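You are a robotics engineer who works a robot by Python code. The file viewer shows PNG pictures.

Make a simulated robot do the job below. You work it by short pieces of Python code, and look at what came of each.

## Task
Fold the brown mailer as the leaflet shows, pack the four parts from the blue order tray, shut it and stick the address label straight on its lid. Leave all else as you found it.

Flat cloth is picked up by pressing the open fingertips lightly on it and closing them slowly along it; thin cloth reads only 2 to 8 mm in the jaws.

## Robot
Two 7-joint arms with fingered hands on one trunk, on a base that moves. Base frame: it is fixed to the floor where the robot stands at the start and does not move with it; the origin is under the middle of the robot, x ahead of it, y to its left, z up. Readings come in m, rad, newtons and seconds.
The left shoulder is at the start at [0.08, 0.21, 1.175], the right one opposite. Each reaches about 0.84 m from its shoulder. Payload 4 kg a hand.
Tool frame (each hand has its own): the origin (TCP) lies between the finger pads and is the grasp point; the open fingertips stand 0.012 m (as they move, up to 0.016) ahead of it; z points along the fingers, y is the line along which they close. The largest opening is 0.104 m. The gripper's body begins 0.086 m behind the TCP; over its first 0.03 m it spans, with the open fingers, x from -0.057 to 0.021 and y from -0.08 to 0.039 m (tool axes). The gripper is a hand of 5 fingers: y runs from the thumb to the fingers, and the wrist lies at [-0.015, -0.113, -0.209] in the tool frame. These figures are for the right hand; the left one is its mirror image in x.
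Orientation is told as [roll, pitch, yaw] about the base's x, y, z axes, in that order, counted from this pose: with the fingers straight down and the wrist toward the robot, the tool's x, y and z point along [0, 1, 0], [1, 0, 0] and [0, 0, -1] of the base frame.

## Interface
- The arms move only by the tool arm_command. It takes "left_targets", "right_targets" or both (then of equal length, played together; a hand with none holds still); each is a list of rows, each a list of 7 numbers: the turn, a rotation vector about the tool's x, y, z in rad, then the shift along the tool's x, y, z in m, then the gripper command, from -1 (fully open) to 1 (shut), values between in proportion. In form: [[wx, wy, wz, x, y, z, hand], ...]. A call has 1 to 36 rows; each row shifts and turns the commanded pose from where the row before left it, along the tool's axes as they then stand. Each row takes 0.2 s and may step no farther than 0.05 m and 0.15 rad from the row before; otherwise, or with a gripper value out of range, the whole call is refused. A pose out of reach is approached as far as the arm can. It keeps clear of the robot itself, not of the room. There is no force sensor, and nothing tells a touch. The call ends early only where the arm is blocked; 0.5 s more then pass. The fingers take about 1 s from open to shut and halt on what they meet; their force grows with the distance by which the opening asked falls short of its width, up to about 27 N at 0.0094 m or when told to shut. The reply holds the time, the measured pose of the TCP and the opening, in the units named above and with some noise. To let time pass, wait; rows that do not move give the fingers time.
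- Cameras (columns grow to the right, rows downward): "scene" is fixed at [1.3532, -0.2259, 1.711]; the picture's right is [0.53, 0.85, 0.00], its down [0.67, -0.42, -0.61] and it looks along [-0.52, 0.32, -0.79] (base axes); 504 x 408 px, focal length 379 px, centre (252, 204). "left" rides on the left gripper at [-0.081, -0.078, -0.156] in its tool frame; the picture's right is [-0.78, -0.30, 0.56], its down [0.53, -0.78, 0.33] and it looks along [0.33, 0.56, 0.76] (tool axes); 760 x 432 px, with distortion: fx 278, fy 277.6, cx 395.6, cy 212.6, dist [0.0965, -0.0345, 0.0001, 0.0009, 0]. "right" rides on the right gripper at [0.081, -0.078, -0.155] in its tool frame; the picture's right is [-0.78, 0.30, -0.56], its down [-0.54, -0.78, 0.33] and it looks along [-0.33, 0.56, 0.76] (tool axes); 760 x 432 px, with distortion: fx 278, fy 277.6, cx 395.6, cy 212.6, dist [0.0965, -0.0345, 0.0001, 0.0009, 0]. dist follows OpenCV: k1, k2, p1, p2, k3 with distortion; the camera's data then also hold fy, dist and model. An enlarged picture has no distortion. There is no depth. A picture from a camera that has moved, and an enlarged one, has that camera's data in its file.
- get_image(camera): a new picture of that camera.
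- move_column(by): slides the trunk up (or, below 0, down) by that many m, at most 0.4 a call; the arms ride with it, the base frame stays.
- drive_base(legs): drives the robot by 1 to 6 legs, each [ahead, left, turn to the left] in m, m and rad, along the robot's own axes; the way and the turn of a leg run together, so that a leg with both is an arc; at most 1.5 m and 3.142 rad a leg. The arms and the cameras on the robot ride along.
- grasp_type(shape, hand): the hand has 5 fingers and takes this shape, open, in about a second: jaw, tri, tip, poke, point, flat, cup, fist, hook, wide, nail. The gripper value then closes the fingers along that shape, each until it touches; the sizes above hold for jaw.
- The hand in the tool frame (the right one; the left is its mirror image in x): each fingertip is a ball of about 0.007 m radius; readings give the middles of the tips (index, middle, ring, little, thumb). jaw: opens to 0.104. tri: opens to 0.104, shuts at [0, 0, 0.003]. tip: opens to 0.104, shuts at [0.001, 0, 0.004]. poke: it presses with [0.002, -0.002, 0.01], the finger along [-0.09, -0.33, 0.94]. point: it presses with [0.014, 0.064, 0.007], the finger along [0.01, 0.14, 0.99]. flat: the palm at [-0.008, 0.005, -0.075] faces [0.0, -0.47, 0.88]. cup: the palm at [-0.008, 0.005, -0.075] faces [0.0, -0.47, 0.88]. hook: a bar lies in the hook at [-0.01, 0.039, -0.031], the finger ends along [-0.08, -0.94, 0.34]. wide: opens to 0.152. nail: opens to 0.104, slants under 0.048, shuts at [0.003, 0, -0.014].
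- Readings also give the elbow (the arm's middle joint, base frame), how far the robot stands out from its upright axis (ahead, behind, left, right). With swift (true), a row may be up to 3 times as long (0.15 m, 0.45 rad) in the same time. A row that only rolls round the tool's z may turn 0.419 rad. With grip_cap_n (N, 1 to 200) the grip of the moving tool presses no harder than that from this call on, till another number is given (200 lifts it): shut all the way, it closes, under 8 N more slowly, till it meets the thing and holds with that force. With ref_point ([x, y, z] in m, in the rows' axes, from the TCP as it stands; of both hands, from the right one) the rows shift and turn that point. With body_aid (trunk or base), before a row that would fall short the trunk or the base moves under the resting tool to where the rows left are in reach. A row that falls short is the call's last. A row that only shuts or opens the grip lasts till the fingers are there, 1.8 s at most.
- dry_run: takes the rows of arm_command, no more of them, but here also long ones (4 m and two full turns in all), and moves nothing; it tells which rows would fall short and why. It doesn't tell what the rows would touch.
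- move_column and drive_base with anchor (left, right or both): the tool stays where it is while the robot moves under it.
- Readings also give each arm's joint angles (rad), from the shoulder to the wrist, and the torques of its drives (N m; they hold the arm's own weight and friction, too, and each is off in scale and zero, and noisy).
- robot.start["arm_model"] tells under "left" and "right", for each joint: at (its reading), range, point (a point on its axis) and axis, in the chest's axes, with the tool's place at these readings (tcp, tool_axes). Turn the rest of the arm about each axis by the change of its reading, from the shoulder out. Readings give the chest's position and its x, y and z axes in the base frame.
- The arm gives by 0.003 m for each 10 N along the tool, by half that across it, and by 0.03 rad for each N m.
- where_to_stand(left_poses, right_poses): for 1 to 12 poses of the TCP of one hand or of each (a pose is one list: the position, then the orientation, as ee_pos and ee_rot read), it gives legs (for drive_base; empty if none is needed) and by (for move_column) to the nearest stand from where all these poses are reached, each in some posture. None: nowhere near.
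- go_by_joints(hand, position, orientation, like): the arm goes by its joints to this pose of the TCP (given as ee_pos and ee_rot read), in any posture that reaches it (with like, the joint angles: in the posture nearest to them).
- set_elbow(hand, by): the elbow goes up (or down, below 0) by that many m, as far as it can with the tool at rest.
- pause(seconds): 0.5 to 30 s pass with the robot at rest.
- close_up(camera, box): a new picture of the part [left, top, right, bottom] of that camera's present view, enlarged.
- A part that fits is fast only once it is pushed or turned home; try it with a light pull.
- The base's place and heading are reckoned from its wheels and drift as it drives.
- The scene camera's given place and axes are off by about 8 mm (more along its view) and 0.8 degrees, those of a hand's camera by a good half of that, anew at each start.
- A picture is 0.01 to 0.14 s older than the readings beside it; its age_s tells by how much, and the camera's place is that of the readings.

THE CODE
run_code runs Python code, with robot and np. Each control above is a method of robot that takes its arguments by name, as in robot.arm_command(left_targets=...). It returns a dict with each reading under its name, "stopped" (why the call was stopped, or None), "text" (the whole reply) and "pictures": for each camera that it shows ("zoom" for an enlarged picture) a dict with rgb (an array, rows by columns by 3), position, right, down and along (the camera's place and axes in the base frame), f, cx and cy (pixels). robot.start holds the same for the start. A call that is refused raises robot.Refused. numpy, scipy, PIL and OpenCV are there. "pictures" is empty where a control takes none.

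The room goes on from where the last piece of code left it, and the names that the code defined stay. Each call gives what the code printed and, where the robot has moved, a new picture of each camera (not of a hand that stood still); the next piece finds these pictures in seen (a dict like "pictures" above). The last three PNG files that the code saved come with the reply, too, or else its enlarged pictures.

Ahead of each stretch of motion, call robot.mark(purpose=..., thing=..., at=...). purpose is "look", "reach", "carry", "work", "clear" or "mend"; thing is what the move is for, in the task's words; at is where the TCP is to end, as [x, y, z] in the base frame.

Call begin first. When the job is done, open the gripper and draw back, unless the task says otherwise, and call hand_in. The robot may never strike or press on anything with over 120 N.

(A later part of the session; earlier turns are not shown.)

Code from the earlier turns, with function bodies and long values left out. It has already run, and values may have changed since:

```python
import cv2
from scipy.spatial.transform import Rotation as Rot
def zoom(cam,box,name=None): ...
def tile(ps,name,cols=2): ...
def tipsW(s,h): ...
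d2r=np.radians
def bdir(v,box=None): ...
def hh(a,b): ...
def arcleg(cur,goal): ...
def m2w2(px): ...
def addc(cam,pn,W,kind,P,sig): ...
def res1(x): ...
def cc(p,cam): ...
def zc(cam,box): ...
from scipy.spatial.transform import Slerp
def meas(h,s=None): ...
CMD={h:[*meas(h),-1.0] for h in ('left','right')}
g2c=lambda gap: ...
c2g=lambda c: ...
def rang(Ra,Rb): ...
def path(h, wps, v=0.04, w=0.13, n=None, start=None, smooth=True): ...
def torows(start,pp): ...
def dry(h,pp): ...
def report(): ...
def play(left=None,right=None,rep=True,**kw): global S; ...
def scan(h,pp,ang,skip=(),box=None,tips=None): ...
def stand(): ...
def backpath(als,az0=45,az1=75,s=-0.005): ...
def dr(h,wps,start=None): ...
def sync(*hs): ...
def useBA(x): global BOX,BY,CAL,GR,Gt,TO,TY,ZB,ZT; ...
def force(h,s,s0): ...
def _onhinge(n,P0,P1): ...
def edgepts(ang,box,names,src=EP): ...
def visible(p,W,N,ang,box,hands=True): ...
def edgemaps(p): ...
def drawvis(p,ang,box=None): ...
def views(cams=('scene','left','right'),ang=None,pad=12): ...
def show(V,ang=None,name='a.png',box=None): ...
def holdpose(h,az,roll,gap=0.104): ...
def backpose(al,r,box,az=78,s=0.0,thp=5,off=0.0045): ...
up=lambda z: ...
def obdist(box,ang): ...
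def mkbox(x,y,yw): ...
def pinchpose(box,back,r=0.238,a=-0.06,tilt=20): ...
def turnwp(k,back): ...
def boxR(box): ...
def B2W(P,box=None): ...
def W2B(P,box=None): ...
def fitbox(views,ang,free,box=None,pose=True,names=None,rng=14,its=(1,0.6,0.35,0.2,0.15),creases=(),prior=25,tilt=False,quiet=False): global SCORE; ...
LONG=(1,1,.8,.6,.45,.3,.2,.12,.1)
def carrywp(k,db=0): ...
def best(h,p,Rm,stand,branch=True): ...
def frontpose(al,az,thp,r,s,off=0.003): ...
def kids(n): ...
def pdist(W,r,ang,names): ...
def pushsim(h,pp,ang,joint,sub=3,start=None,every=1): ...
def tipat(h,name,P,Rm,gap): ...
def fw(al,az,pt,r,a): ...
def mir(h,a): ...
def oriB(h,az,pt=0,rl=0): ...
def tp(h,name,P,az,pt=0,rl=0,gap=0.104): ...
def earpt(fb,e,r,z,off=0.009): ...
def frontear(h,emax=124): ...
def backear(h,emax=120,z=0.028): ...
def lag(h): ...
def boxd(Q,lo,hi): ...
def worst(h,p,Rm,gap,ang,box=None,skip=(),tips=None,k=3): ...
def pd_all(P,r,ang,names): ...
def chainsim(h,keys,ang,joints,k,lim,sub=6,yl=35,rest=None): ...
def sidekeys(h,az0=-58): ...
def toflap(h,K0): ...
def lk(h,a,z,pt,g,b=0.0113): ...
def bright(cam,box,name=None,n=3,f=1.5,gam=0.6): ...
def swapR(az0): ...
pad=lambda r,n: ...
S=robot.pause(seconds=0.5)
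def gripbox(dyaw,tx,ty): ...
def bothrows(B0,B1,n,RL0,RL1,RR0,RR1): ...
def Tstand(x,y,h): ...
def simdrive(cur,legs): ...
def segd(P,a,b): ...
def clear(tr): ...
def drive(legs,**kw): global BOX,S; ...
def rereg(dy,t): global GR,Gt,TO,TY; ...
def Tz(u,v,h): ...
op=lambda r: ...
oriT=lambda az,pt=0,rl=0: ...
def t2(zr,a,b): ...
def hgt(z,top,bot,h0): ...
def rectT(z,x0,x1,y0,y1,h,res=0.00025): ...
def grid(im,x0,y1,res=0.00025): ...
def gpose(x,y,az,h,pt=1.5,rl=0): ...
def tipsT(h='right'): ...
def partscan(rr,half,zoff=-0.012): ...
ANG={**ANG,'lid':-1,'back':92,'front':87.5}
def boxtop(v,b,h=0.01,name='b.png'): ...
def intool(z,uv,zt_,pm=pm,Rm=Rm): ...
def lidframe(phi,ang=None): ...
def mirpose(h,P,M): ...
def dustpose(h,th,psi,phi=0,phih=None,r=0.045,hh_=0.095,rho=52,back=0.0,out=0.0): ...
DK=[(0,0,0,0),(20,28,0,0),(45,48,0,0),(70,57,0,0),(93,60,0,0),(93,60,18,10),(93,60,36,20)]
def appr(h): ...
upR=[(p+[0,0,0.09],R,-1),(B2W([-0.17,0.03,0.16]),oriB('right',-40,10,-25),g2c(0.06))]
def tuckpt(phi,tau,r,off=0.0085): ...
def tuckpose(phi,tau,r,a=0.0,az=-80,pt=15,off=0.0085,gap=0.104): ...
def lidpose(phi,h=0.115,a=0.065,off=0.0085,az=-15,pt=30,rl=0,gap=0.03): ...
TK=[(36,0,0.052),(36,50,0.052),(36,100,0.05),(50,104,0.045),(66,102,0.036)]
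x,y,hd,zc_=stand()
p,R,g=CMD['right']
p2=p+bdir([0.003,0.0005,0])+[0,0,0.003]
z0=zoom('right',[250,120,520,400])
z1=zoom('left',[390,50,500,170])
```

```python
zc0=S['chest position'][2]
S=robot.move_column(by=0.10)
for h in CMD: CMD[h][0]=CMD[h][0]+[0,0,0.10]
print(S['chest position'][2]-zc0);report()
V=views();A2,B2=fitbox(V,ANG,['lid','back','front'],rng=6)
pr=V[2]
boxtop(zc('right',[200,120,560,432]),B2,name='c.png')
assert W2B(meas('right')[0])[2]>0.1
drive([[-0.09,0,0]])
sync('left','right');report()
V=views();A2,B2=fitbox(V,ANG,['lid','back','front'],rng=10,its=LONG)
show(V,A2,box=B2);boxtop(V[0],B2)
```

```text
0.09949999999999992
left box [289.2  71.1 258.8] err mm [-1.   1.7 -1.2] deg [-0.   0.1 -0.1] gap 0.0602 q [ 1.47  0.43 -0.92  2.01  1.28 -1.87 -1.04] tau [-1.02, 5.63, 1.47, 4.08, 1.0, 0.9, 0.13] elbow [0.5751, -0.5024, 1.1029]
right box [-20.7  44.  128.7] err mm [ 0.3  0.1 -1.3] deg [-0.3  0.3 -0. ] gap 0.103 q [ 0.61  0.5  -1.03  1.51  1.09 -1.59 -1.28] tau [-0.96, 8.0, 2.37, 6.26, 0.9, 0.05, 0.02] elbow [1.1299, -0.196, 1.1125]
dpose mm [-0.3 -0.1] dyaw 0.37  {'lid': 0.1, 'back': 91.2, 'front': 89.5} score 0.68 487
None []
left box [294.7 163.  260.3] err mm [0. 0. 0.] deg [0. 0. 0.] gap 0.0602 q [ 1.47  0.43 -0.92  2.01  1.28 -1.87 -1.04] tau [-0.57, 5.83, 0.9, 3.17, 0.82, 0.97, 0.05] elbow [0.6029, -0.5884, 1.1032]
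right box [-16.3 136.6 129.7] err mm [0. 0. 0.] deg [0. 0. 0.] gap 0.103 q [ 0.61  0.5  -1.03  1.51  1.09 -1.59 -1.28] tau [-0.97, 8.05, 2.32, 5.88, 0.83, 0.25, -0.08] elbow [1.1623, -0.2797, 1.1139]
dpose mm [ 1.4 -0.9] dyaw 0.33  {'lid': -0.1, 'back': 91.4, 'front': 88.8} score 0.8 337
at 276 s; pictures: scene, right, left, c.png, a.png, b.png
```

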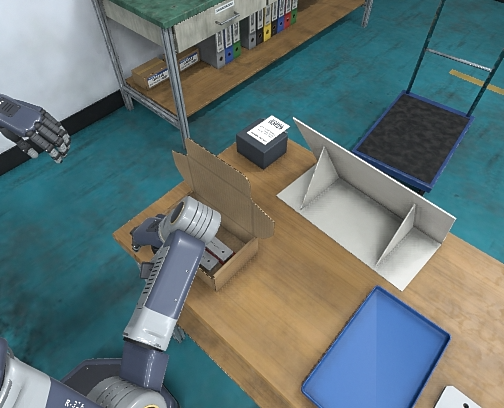

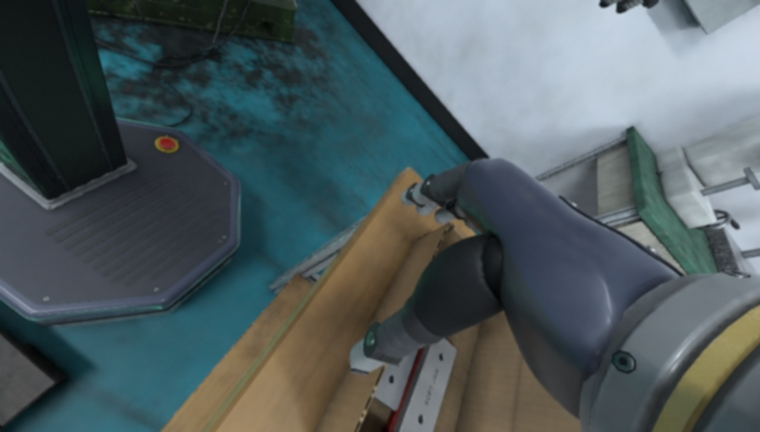

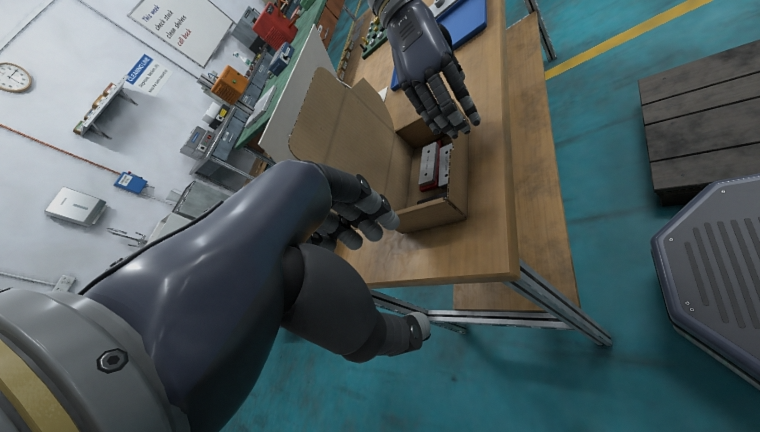

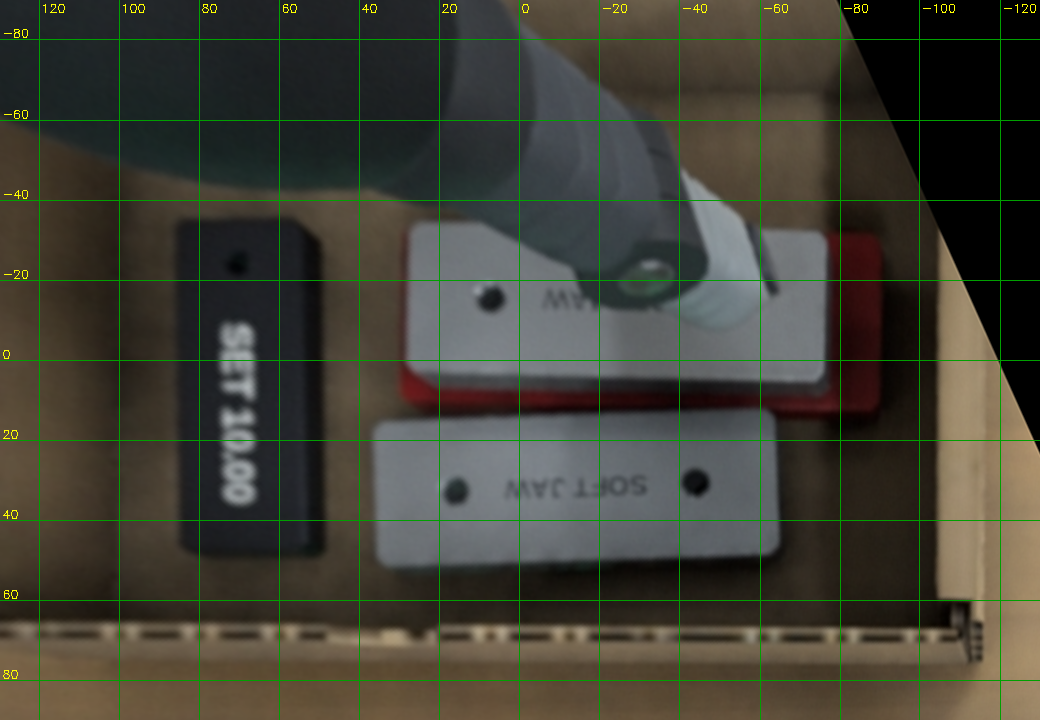

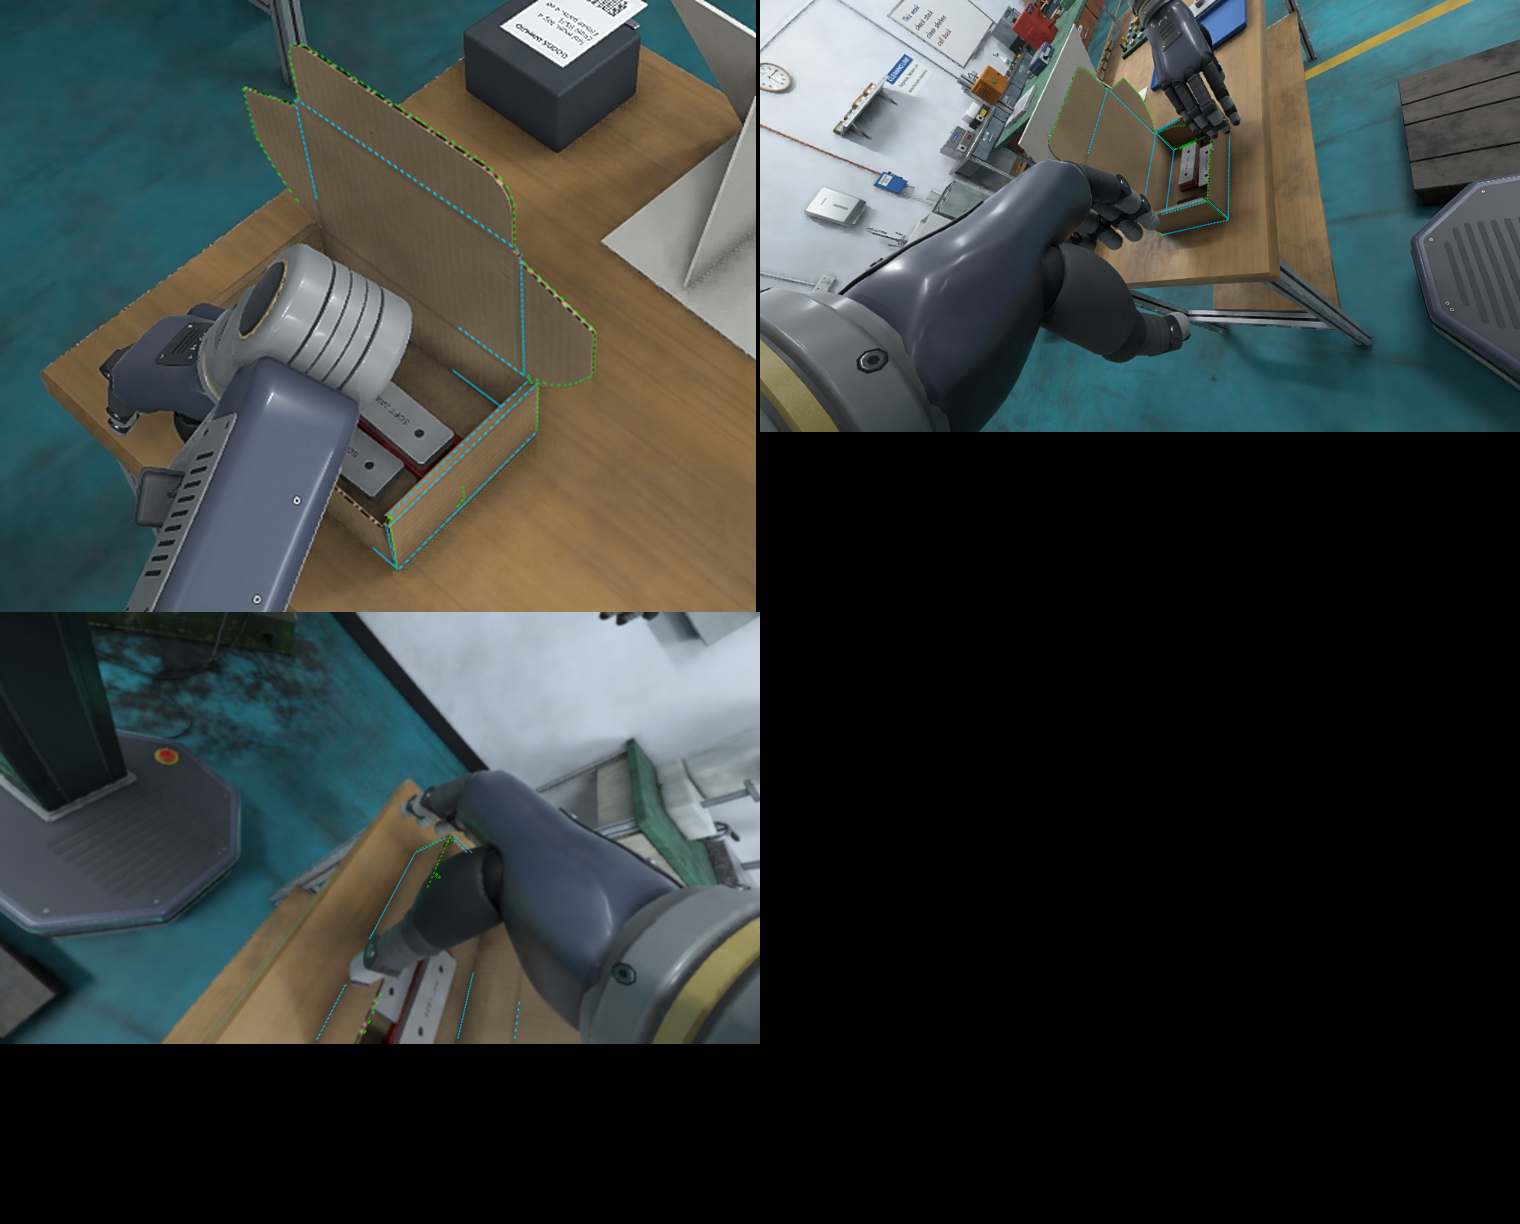

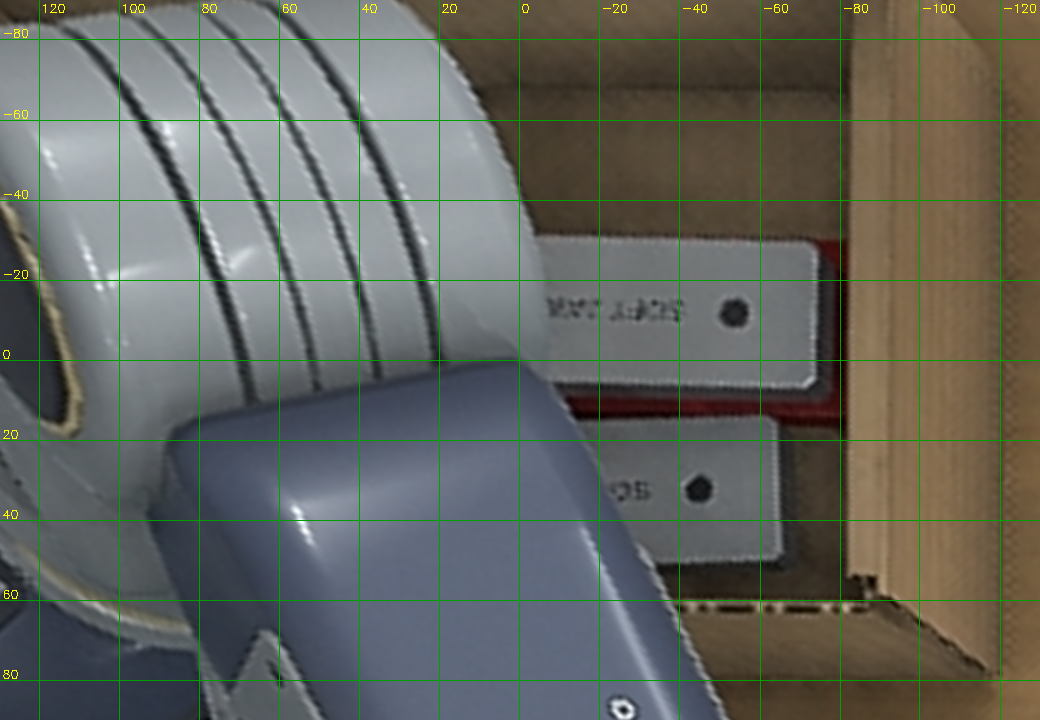

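```python
BOX=B2;ANG={**A2,'dustM':0,'dustP':0,'tuck':0};BY=np.degrees(BOX['yaw'])
PH0=ANG['back']-90+ANG['lid'];print(PH0)
def appr(h): return [(*dustpose(h,0,0,PH0,back=0.075),g2c(0.05)),(*dustpose(h,0,0,PH0),g2c(0.036),0.025)]
Rm_=Slerp([0,1],Rot.from_matrix([CMD['right'][1],appr('right')[0][1]]))(0.62).as_matrix()
rr=path('right',[(B2W([-0.19,0.04,0.19]),Rm_,g2c(0.06))]+appr('right'),v=0.048)
rl=path('left',appr('left'),v=0.04,n=len(rr))
scan('right',rr,ANG);scan('left',rl,ANG)
for h,r in (('right',rr),('left',rl)):
    t=dr(h,r+[(*dustpose(h,*k),1.0) for k in DK[1:]]);print(len(r),t);assert 'every row' in t
robot.mark(purpose='reach',thing="dust flaps of the mailer's lid",at=list(map(float,rr[-1][0])))
play(left=rl,right=rr)
V=views();A2,B2=fitbox(V,ANG,['lid','back','front','dustM','dustP','tuck'],rng=6)
show(V,A2,box=B2)
```

```text
1.3371275341753144
right 18 [((16.5, 'dustM', 'thtip'), 17), ((17.0, 'dustM', 'thtip'), 16), ((30.6, 'dustM', 'idxtip'), 11)]
left 18 [((15.0, 'dustP', 'thtip'), 16), ((16.5, 'dustP', 'thtip'), 17), ((23.1, 'dustP', 'thtip'), 15)]
18 every row is in reach
18 every row is in reach
["left joints allow a turn about the tool's z of: [1.222, -2.269]", "right joints allow a turn about the tool's z of: [2.094, -0.698]"]
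left box [151.6 -70.3 166.9] err mm [-0.8  0.3  0.1] deg [ 0.1  0.  -0. ] gap 0.0367 q [ 0.68  0.5  -0.76  1.22  1.22 -0.87  0.04] tau [-0.66, 9.93, 1.36, 6.22, 0.85, 0.85, -0.01] elbow [0.5948, -0.4856, 1.1103]
right box [-153.4  -73.   163.5] err mm [-1.  -2.4 -3.3] deg [ 0.1 -0.1 -0.2] gap 0.0359 q [ 0.63  0.62 -0.55  0.98  1.33 -1.07 -0.22] tau [-0.67, 11.76, 1.64, 7.15, 0.91, 0.2, -0.1] elbow [1.1656, -0.255, 1.1283]
dpose mm [ 0.9 -2.4] dyaw -0.25  {'lid': -0.0, 'back': 91.7, 'front': 86.5, 'dustM': -1.4, 'dustP': 0.1, 'tuck': 1.1} score 0.63 655
at 280 s; pictures: scene, right, left, a.png
```

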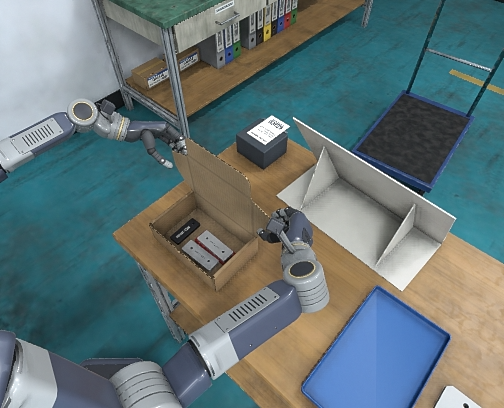

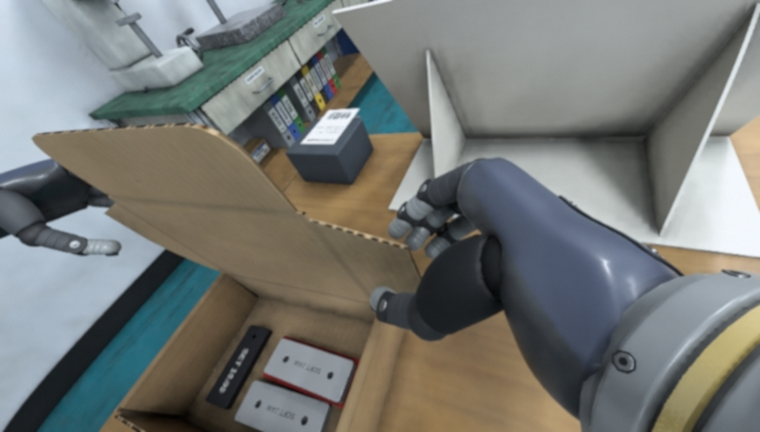

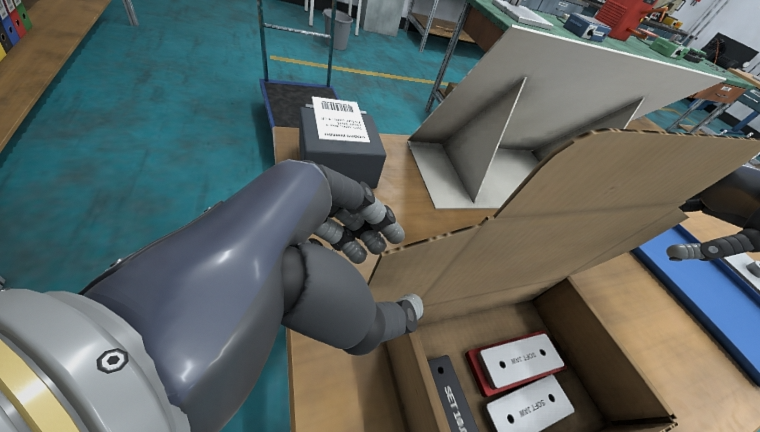

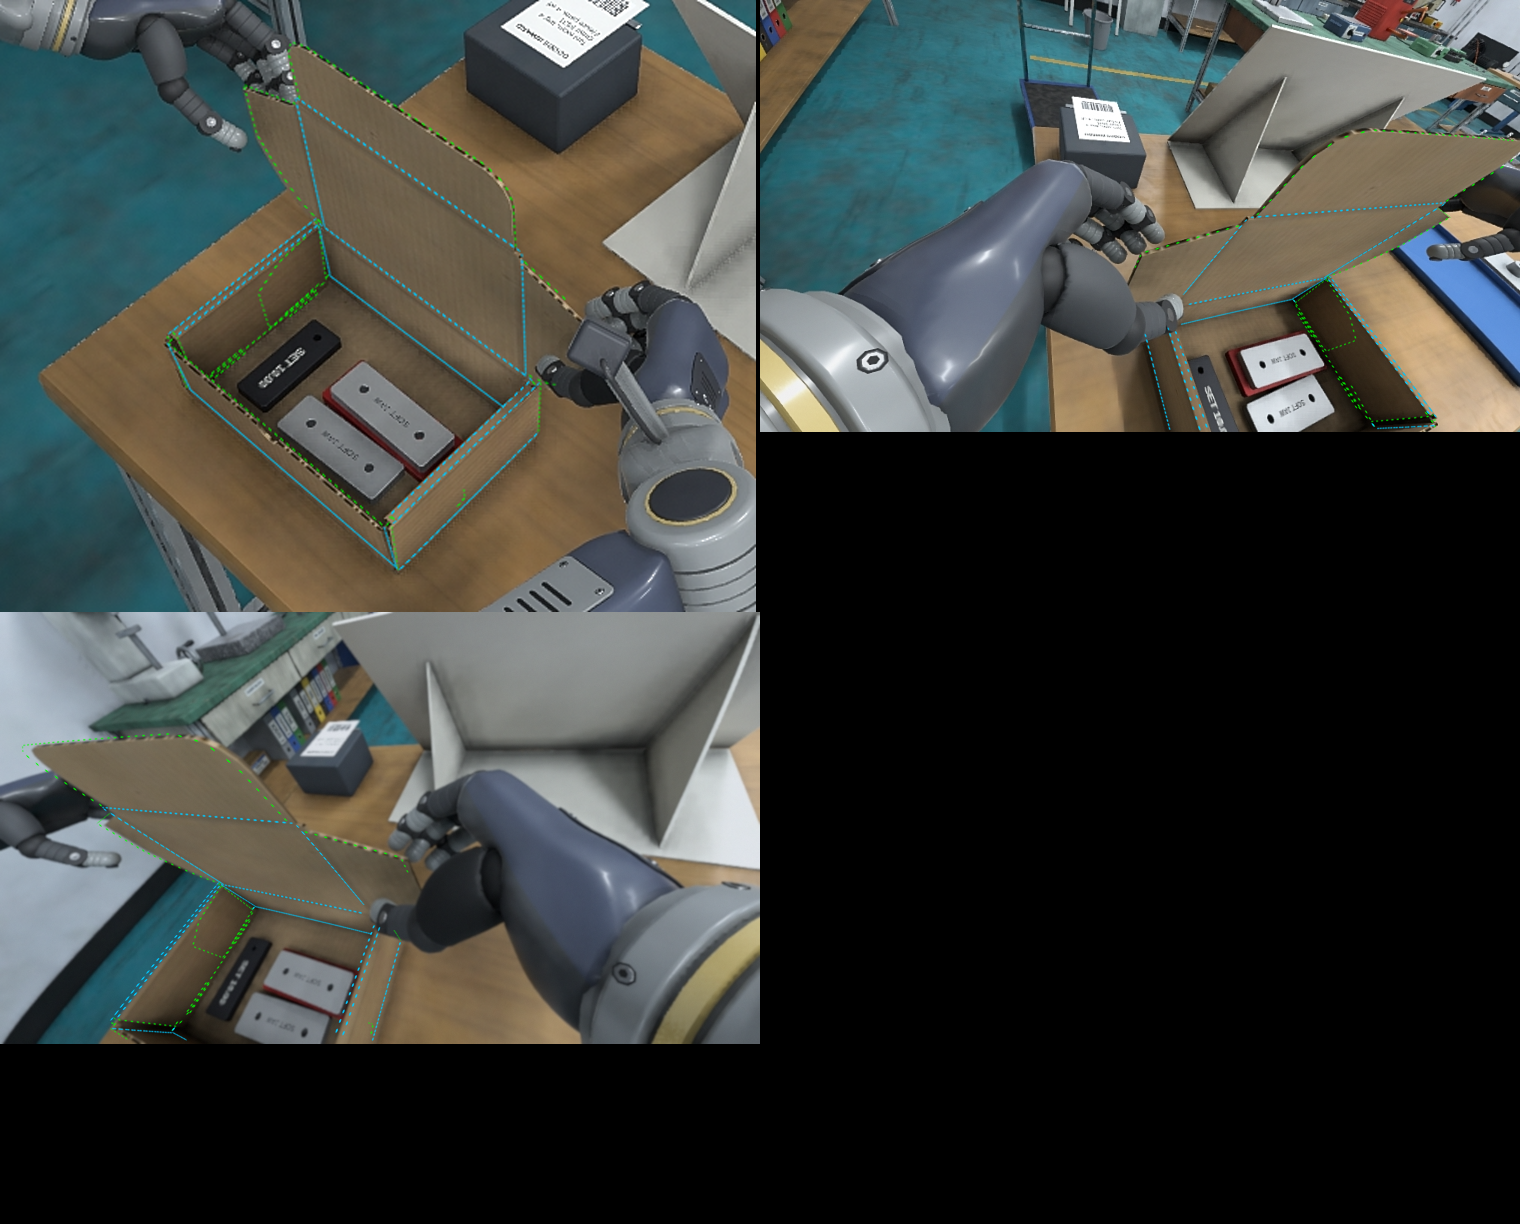

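```python
LBL1=zc('left',[290,85,400,195]);LBL2=zc('right',[280,95,385,195]);LBL0=zc('scene',[230,108,296,172])
BOX={'p':(BOX['p']+2*B2['p'])/3,'yaw':(BOX['yaw']+2*B2['yaw'])/3};BY=np.degrees(BOX['yaw']);ANG={**ANG,'back':91.5,'lid':0,'front':87.3}
PH0=1.5
robot.mark(purpose='work',thing="dust flaps of the mailer's lid",at=list(map(float,dustpose('right',93,60)[0])))
c={h:[(*dustpose(h,0,0,PH0),g) for g in (0.7,0.92,1.0,1.0)] for h in ('left','right')}
play(left=c['left'],right=c['right'],grip_cap_n=10)
def dustrows(keys,n,**kw):
    K=np.array(keys,float);t=np.linspace(0,len(K)-1,n+1)[1:];Q=np.array([np.interp(t,np.arange(len(K)),K[:,i]) for i in range(K.shape[1])]).T
    return {h:[(*dustpose(h,*q,**kw),1.0) for q in Q] for h in ('left','right')}
r=dustrows([(0,0,PH0,PH0),(20,27,PH0+3,PH0+2),(47,48,PH0+4,PH0+2)],10)
play(**r)
V=views();A2,B2=fitbox(V,{**ANG,'lid':4,'dustM':45,'dustP':45},['lid','dustM','dustP'],rng=10,its=LONG)
show(V,A2,box=B2)
tile([cv2.resize(z['rgb'],None,fx=1.3,fy=1.3) for z in (LBL0,LBL1,LBL2)],'b.png',2)
```

```text
["left joints allow a turn about the tool's z of: [1.222, -2.269]", "right joints allow a turn about the tool's z of: [2.094, -0.698]"]
left box [151.8 -69.3 167.4] err mm [-0.6  1.   0.6] deg [ 0.  -0.1  0.1] gap 0.0044 q [ 0.68  0.5  -0.76  1.22  1.22 -0.87  0.04] tau [-0.42, 9.51, 1.8, 6.05, 0.76, 0.81, -0.06] elbow [0.5925, -0.4844, 1.1136]
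right box [-154.1  -72.3  163.8] err mm [-1.7 -2.1 -3. ] deg [-0.1 -0.2 -0. ] gap 0.0026 q [ 0.63  0.62 -0.55  0.98  1.32 -1.07 -0.22] tau [-0.79, 11.44, 1.3, 7.32, 0.99, 0.03, -0.01] elbow [1.1656, -0.255, 1.1283]
["left joints allow a turn about the tool's z of: [0.349, -3.84]", "right joints allow a turn about the tool's z of: [3.665, 0.0]"]
left box [139.4 -28.  165.3] err mm [2.1 1.  2.2] deg [ 0.1 -0.   0.7] gap 0.0036 q [ 0.48 -0.01 -0.76  1.65 -0.58 -0.63  1.78] tau [-2.8, 3.38, -1.82, 5.32, 0.12, 1.11, -0.06] elbow [0.7142, -0.5667, 1.0824]
right box [-141.6  -29.7  162.9] err mm [-4.3 -0.7 -0.2] deg [-0.  -0.1 -0.1] gap 0.0026 q [ 0.54 -0.   -0.53  1.64  0.02 -0.52  1.11] tau [-2.62, 5.49, -2.31, 9.33, 0.41, 1.52, 0.11] elbow [1.114, -0.4267, 1.0807]
dpose mm [-1.1  4.3] dyaw 0.5  {'lid': 3.1, 'dustM': 43.0, 'dustP': 43.0} score 0.76 259
at 285 s; pictures: scene, right, left, a.png, b.png
```

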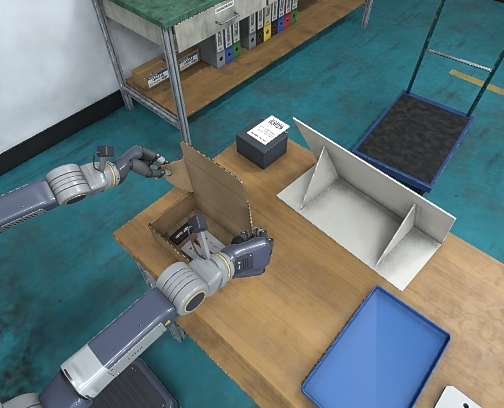

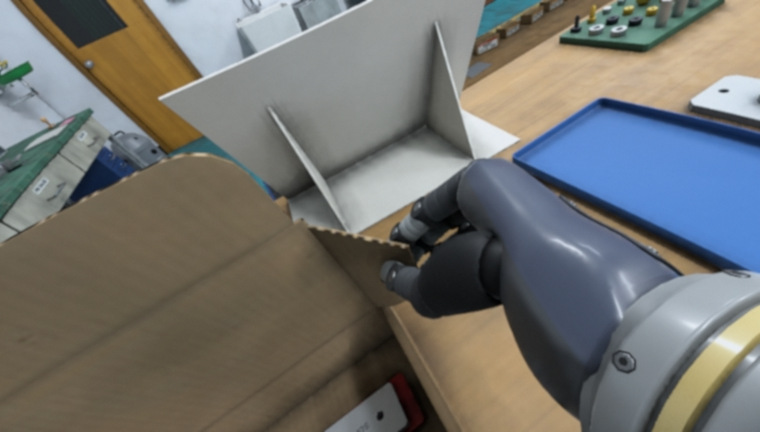

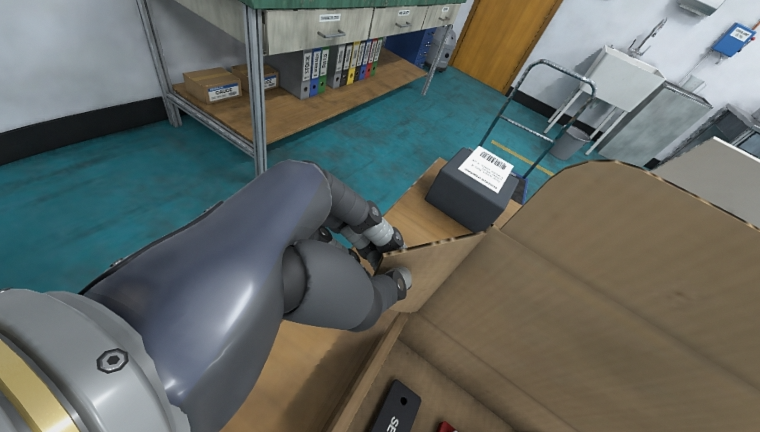

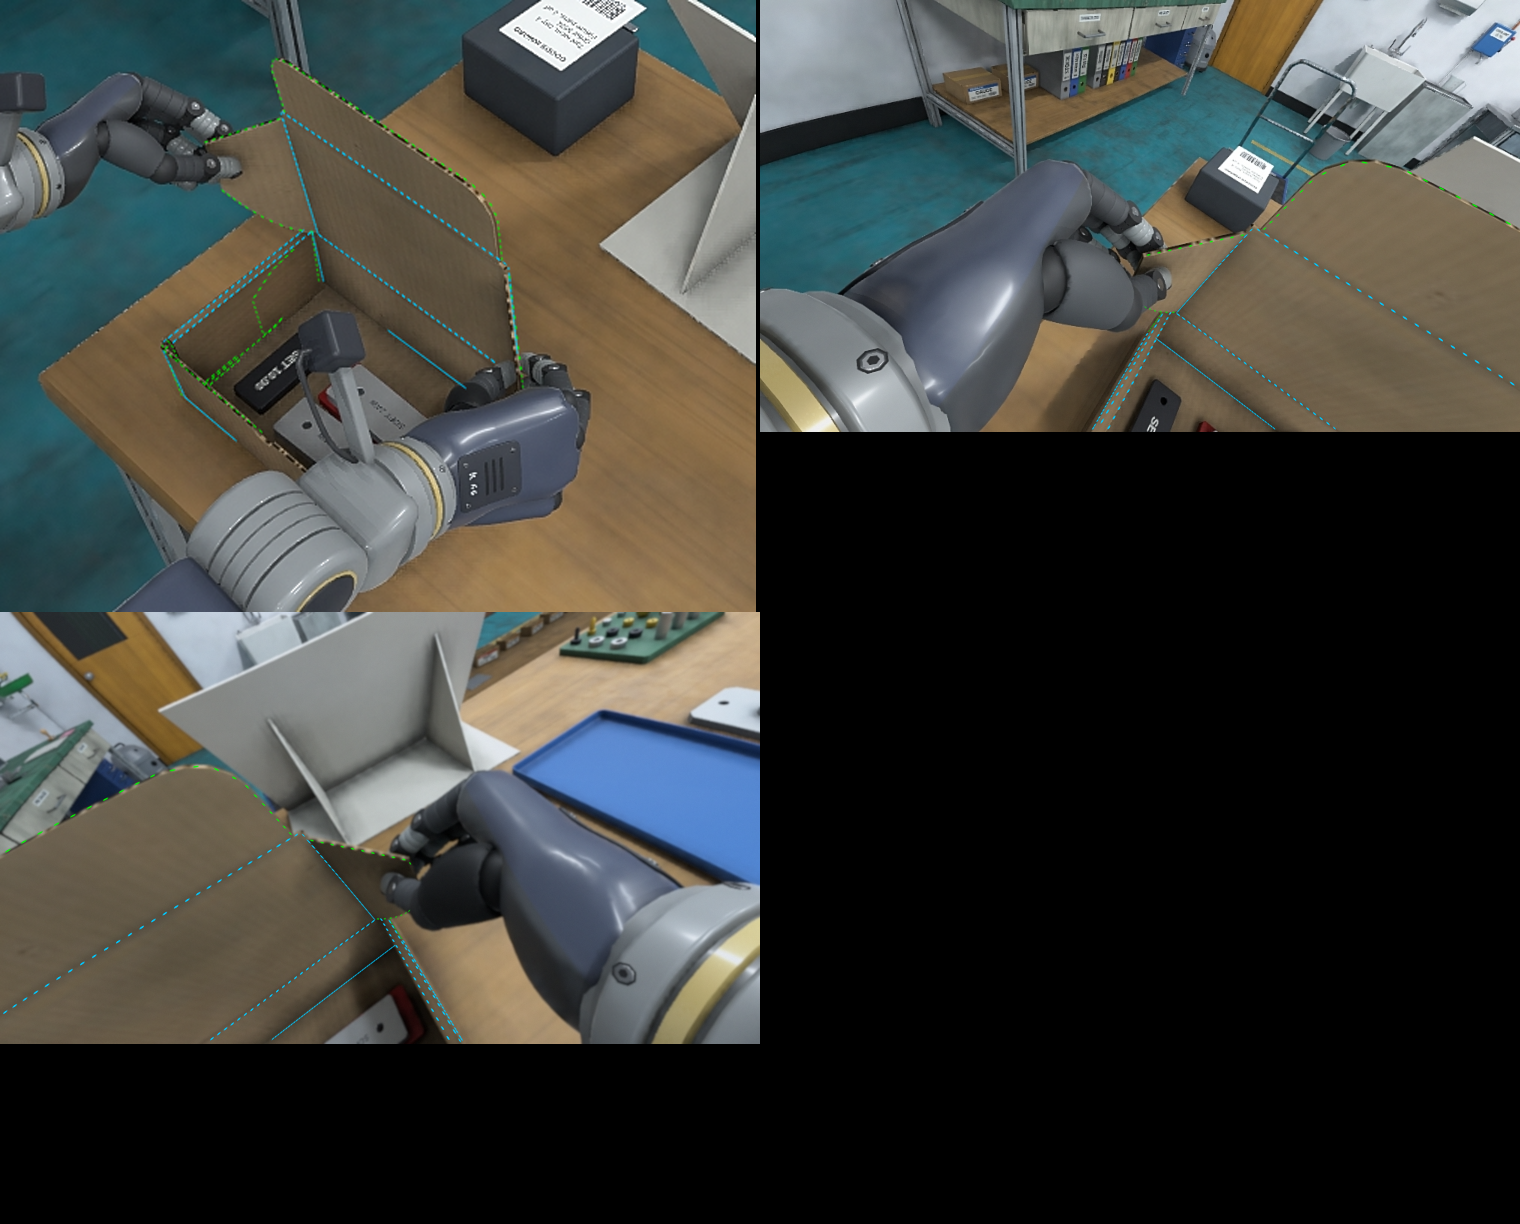

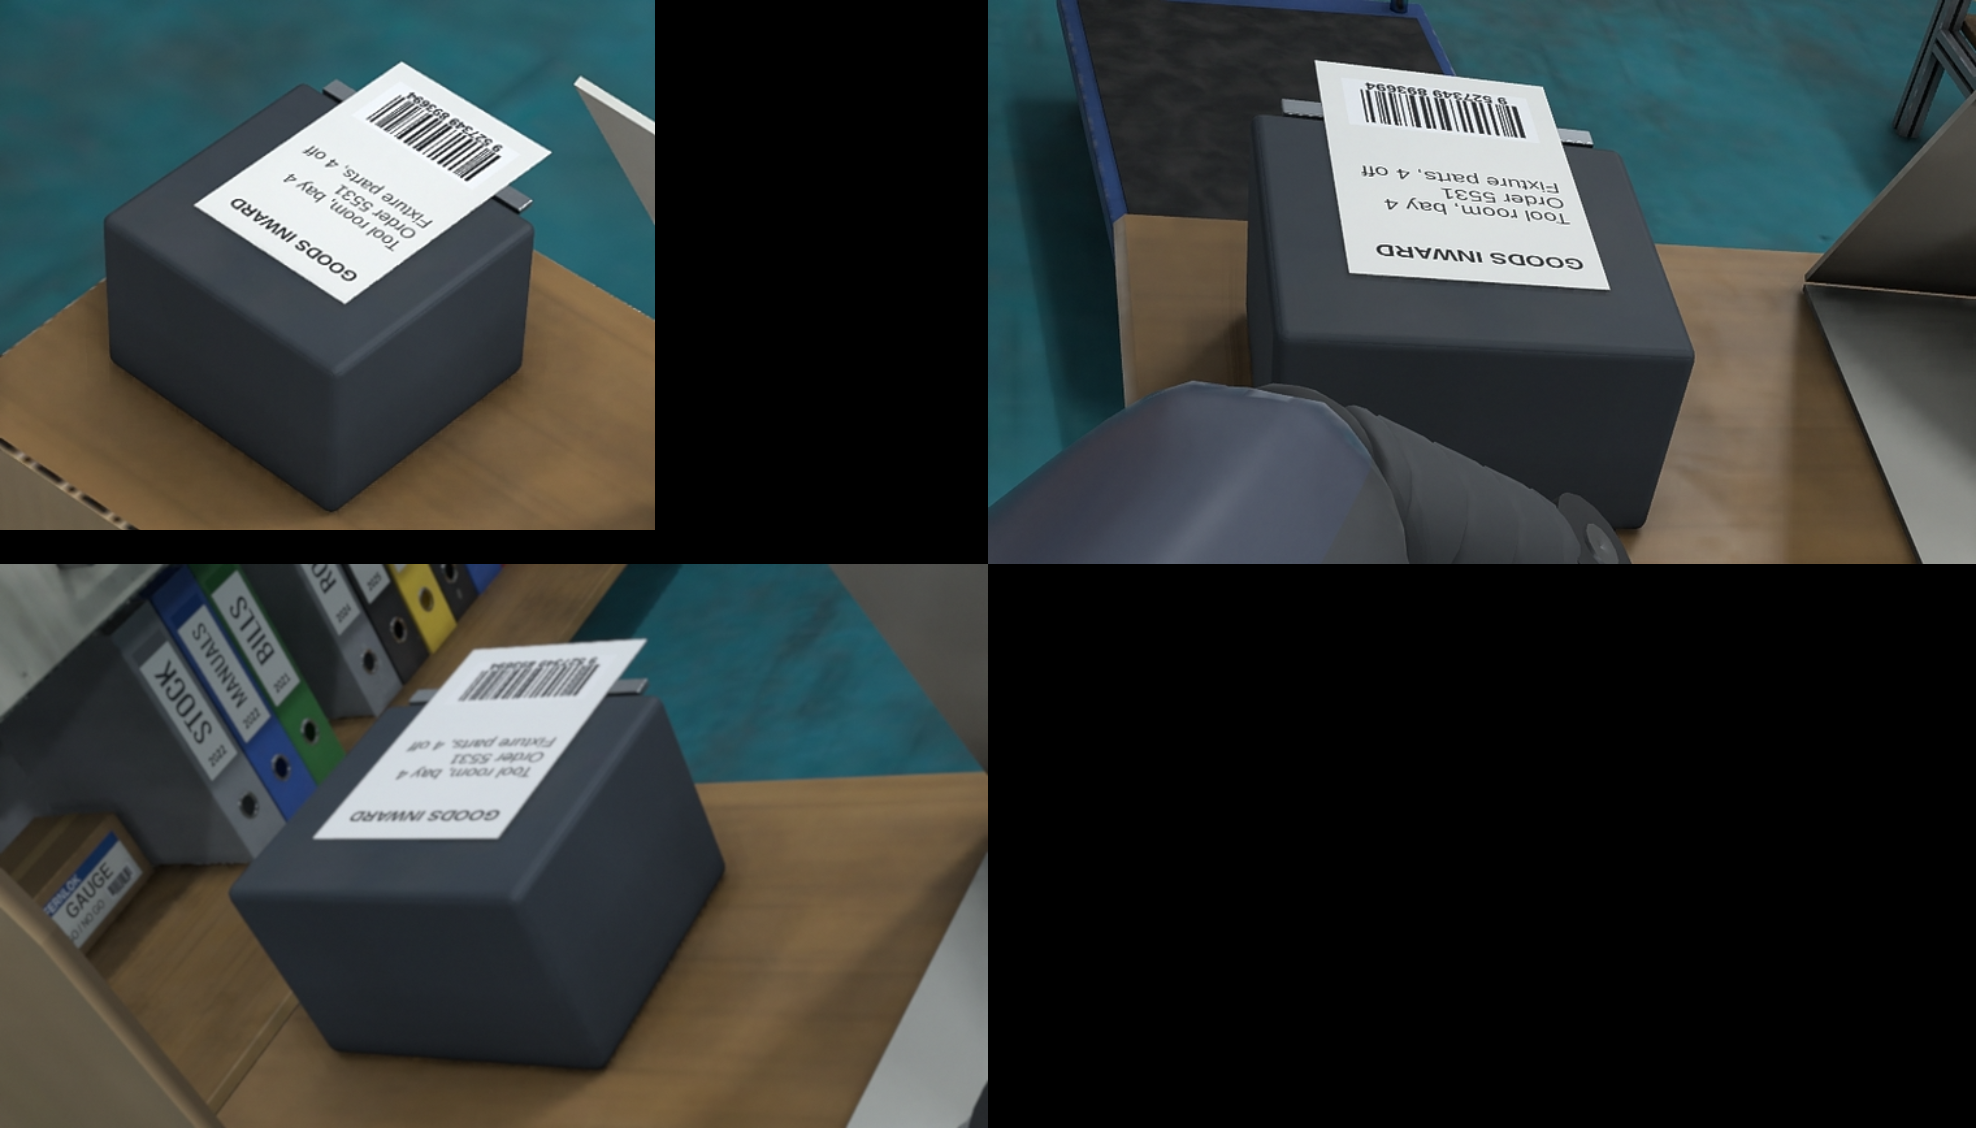

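```python
BOX=B2;BY=np.degrees(BOX['yaw']);ANG=A2
r=dustrows([(47,48,PH0+3,PH0+2),(72,57,PH0+3,PH0+2),(97,60,PH0+4,PH0+3)],8)
play(**r)
V=views();A2,B2=fitbox(V,{**ANG,'lid':4,'dustM':90,'dustP':90},['lid','dustM','dustP'],rng=10,its=LONG)
show(V,A2,box=B2)
for h in ('left','right'): print(np.array([W2B(np.array(t),B2) for t in tipsW(S,h)]).round(4))
```

```text
["left joints allow a turn about the tool's z of: [0.698, -3.84]", "right joints allow a turn about the tool's z of: [3.84, -5.934]"]
left box [103.8 -16.8 165.9] err mm [3.1 0.2 4. ] deg [ 0.2 -0.   0.5] gap 0.0031 q [ 0.28  0.08 -0.92  1.58 -0.95 -1.02  2.37] tau [-3.73, 3.91, -2.95, 5.23, 0.05, 1.79, -0.29] elbow [0.6903, -0.5436, 1.0793]
right box [-105.4  -17.3  161.9] err mm [-4.7 -0.3 -0. ] deg [-0.3  0.2 -0.7] gap 0.0006 q [ 0.45 -0.06 -0.7   1.67 -0.74 -0.66  1.94] tau [-3.62, 5.28, -3.58, 8.68, -0.21, 2.05, -0.05] elbow [1.1183, -0.4416, 1.0802]
dpose mm [1.7 0.4] dyaw -0.56  {'lid': 2.8, 'dustM': 88.1, 'dustP': 94.3} score 0.72 339
[[ 0.1065 -0.0264  0.1681]
 [ 0.1082 -0.014   0.1555]
 [ 0.1147 -0.0056  0.1444]
 [ 0.1231  0.0107  0.1365]
 [ 0.093  -0.0149  0.1661]]
[[-0.1114 -0.0298  0.1641]
 [-0.1132 -0.0183  0.1515]
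 [-0.1214 -0.0102  0.1397]
 [-0.1281  0.0088  0.133 ]
 [-0.0992 -0.0189  0.1613]]
at 287 s; pictures: scene, right, left, a.png
```

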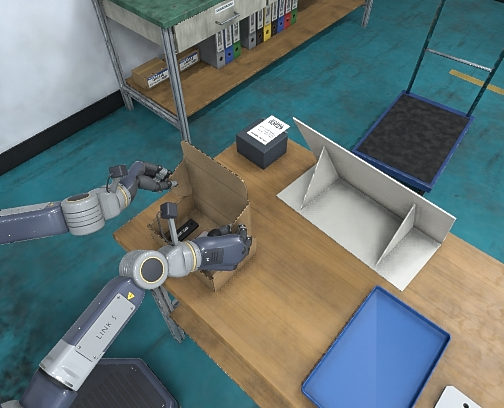

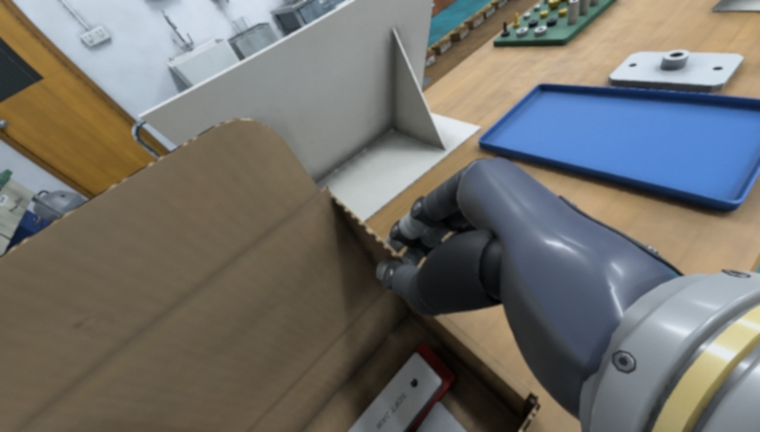

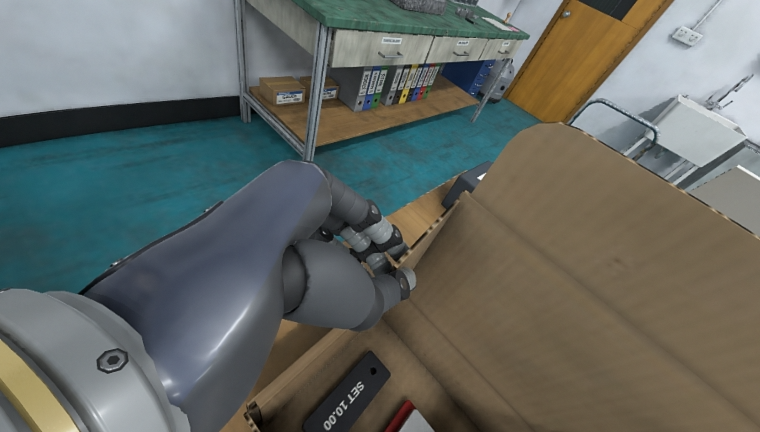

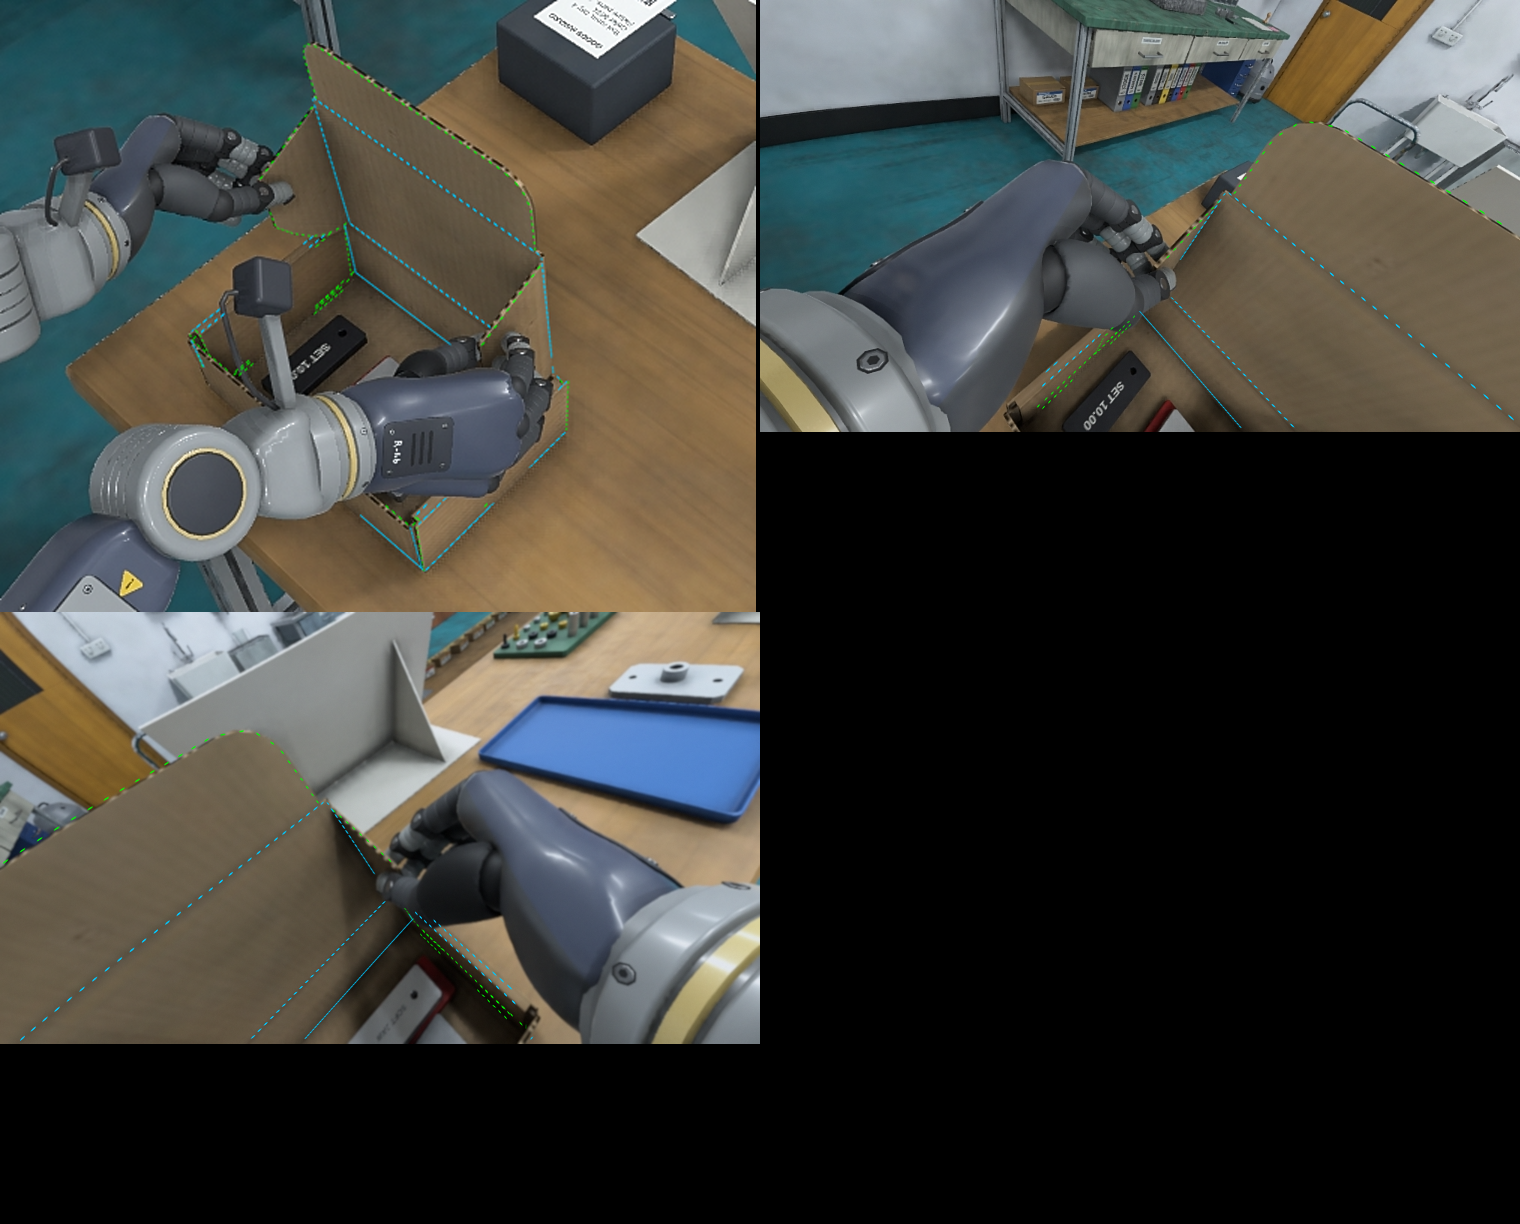

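```python
BOX={'p':(BOX['p']+B2['p'])/2,'yaw':(BOX['yaw']+B2['yaw'])/2};BY=np.degrees(BOX['yaw']);ANG=A2
rR=dustrows([(99,60,PH0+4,PH0+3),(102,60,14,9),(102,60,26,15),(101,60,38,21)],9)['right']
rL=dustrows([(97,60,PH0+4,PH0+3),(97,60,14,9),(97,60,26,15),(97,60,38,21)],9)['left']
for h,r in (('right',rR),('left',rL)):
    t=dr(h,r);print(t);assert 'every row' in t
robot.mark(purpose='work',thing='lid of the mailer',at=list(map(float,rR[-1][0])))
play(left=rL,right=rR)
V=views(ang={**ANG,'lid':35});A2,B2=fitbox(V,{**ANG,'lid':35,'dustM':92,'dustP':92},['lid','dustM','dustP','tuck'],rng=12,its=LONG)
show(V,A2,box=B2)
for h in ('left','right'): print(np.array([W2B(np.array(t),B2) for t in tipsW(S,h)]).round(4))
```

```text
every row is in reach
left hand would fall short: row 9 (row 9: joint 7 at its end (1 is at the shoulder); short by 0.006 m and 0.017 rad; another posture of the arm reaches the last pose; with body_aid the robot looks for a place from which the rows are in reach)
Traceback (most recent call last):
  File "code137", line 5, in <module>
    t=dr(h,r);print(t);assert 'every row' in t
                              ^^^^^^^^^^^^^^^^
AssertionError
at 287 s; pictures: scene
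```

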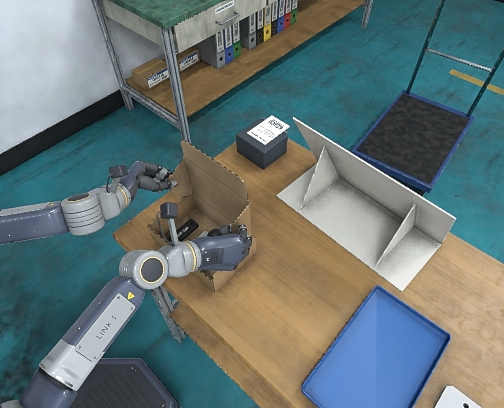

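```python
rR=dustrows([(99,60,PH0+4,PH0+3),(102,60,14,8),(102,59,26,12),(101,58,38,16)],9)['right']
rL=dustrows([(97,60,PH0+4,PH0+3),(97,59,14,7),(97,57,26,10),(97,55,38,13)],9)['left']
A={**ANG,'lid':36.5,'dustM':92,'dustP':92}
for h,r in (('right',rR),('left',rL)):
    print(worst(h,*r[-1][:2],0.004,A,skip=('dustM','dustP')))
    t=dr(h,r);print(t);assert 'every row' in t
robot.mark(purpose='work',thing='lid of the mailer',at=list(map(float,rR[-1][0])))
play(left=rL,right=rR)
V=views(ang={**ANG,'lid':35});A2,B2=fitbox(V,{**ANG,'lid':35,'dustM':92,'dustP':92},['lid','dustM','dustP','tuck'],rng=12,its=LONG)
show(V,A2,box=B2)
for h in ('left','right'): print(np.array([W2B(np.array(t),B2) for t in tipsW(S,h)]).round(4))
```

```text
[(8.9, 'rimM', 'littip'), (8.9, 'sideM', 'littip'), (12.2, 'inM', 'littip')]
every row is in reach
[(12.6, 'rimP', 'littip'), (12.6, 'sideP', 'littip'), (16.6, 'inP', 'littip')]
every row is in reach
["left joints allow a turn about the tool's z of: [0.349, -1.745]", "right joints allow a turn about the tool's z of: [0.0, 0.0]"]
left box [102.6  25.8 122.6] err mm [1.7 2.6 3.9] deg [ 0.6 -0.3  1.2] gap 0.001 q [ 0.37 -0.2  -0.82  1.48 -1.55 -0.66  2.75] tau [-3.53, 0.45, -4.06, 3.67, -0.29, 1.98, -0.49] elbow [0.7495, -0.6077, 1.0866]
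right box [-103.4   24.2  121.1] err mm [-5.7  1.2  2.2] deg [ 0.5  0.5 -1. ] gap 0.0022 q [ 0.45 -0.27 -0.57  1.51 -1.89 -0.3   3.01] tau [-3.6, 0.55, -4.22, 6.59, -0.65, 1.36, -0.31] elbow [1.1066, -0.5045, 1.0936]
dpose mm [-0.2  1.8] dyaw -0.4  {'lid': 32.6, 'dustM': 92.9, 'dustP': 93.6, 'tuck': -0.2} score 0.78 353
[[0.1066 0.0133 0.1278]
 [0.1088 0.0236 0.1125]
 [0.1159 0.031  0.1   ]
 [0.1255 0.0452 0.0898]
 [0.0942 0.0277 0.12  ]]
[[-0.108   0.0097  0.1272]
 [-0.1106  0.021   0.1114]
 [-0.1181  0.025   0.0977]
 [-0.1253  0.0419  0.0873]
 [-0.0951  0.0232  0.1201]]
at 290 s; pictures: scene, right, left, a.png
```

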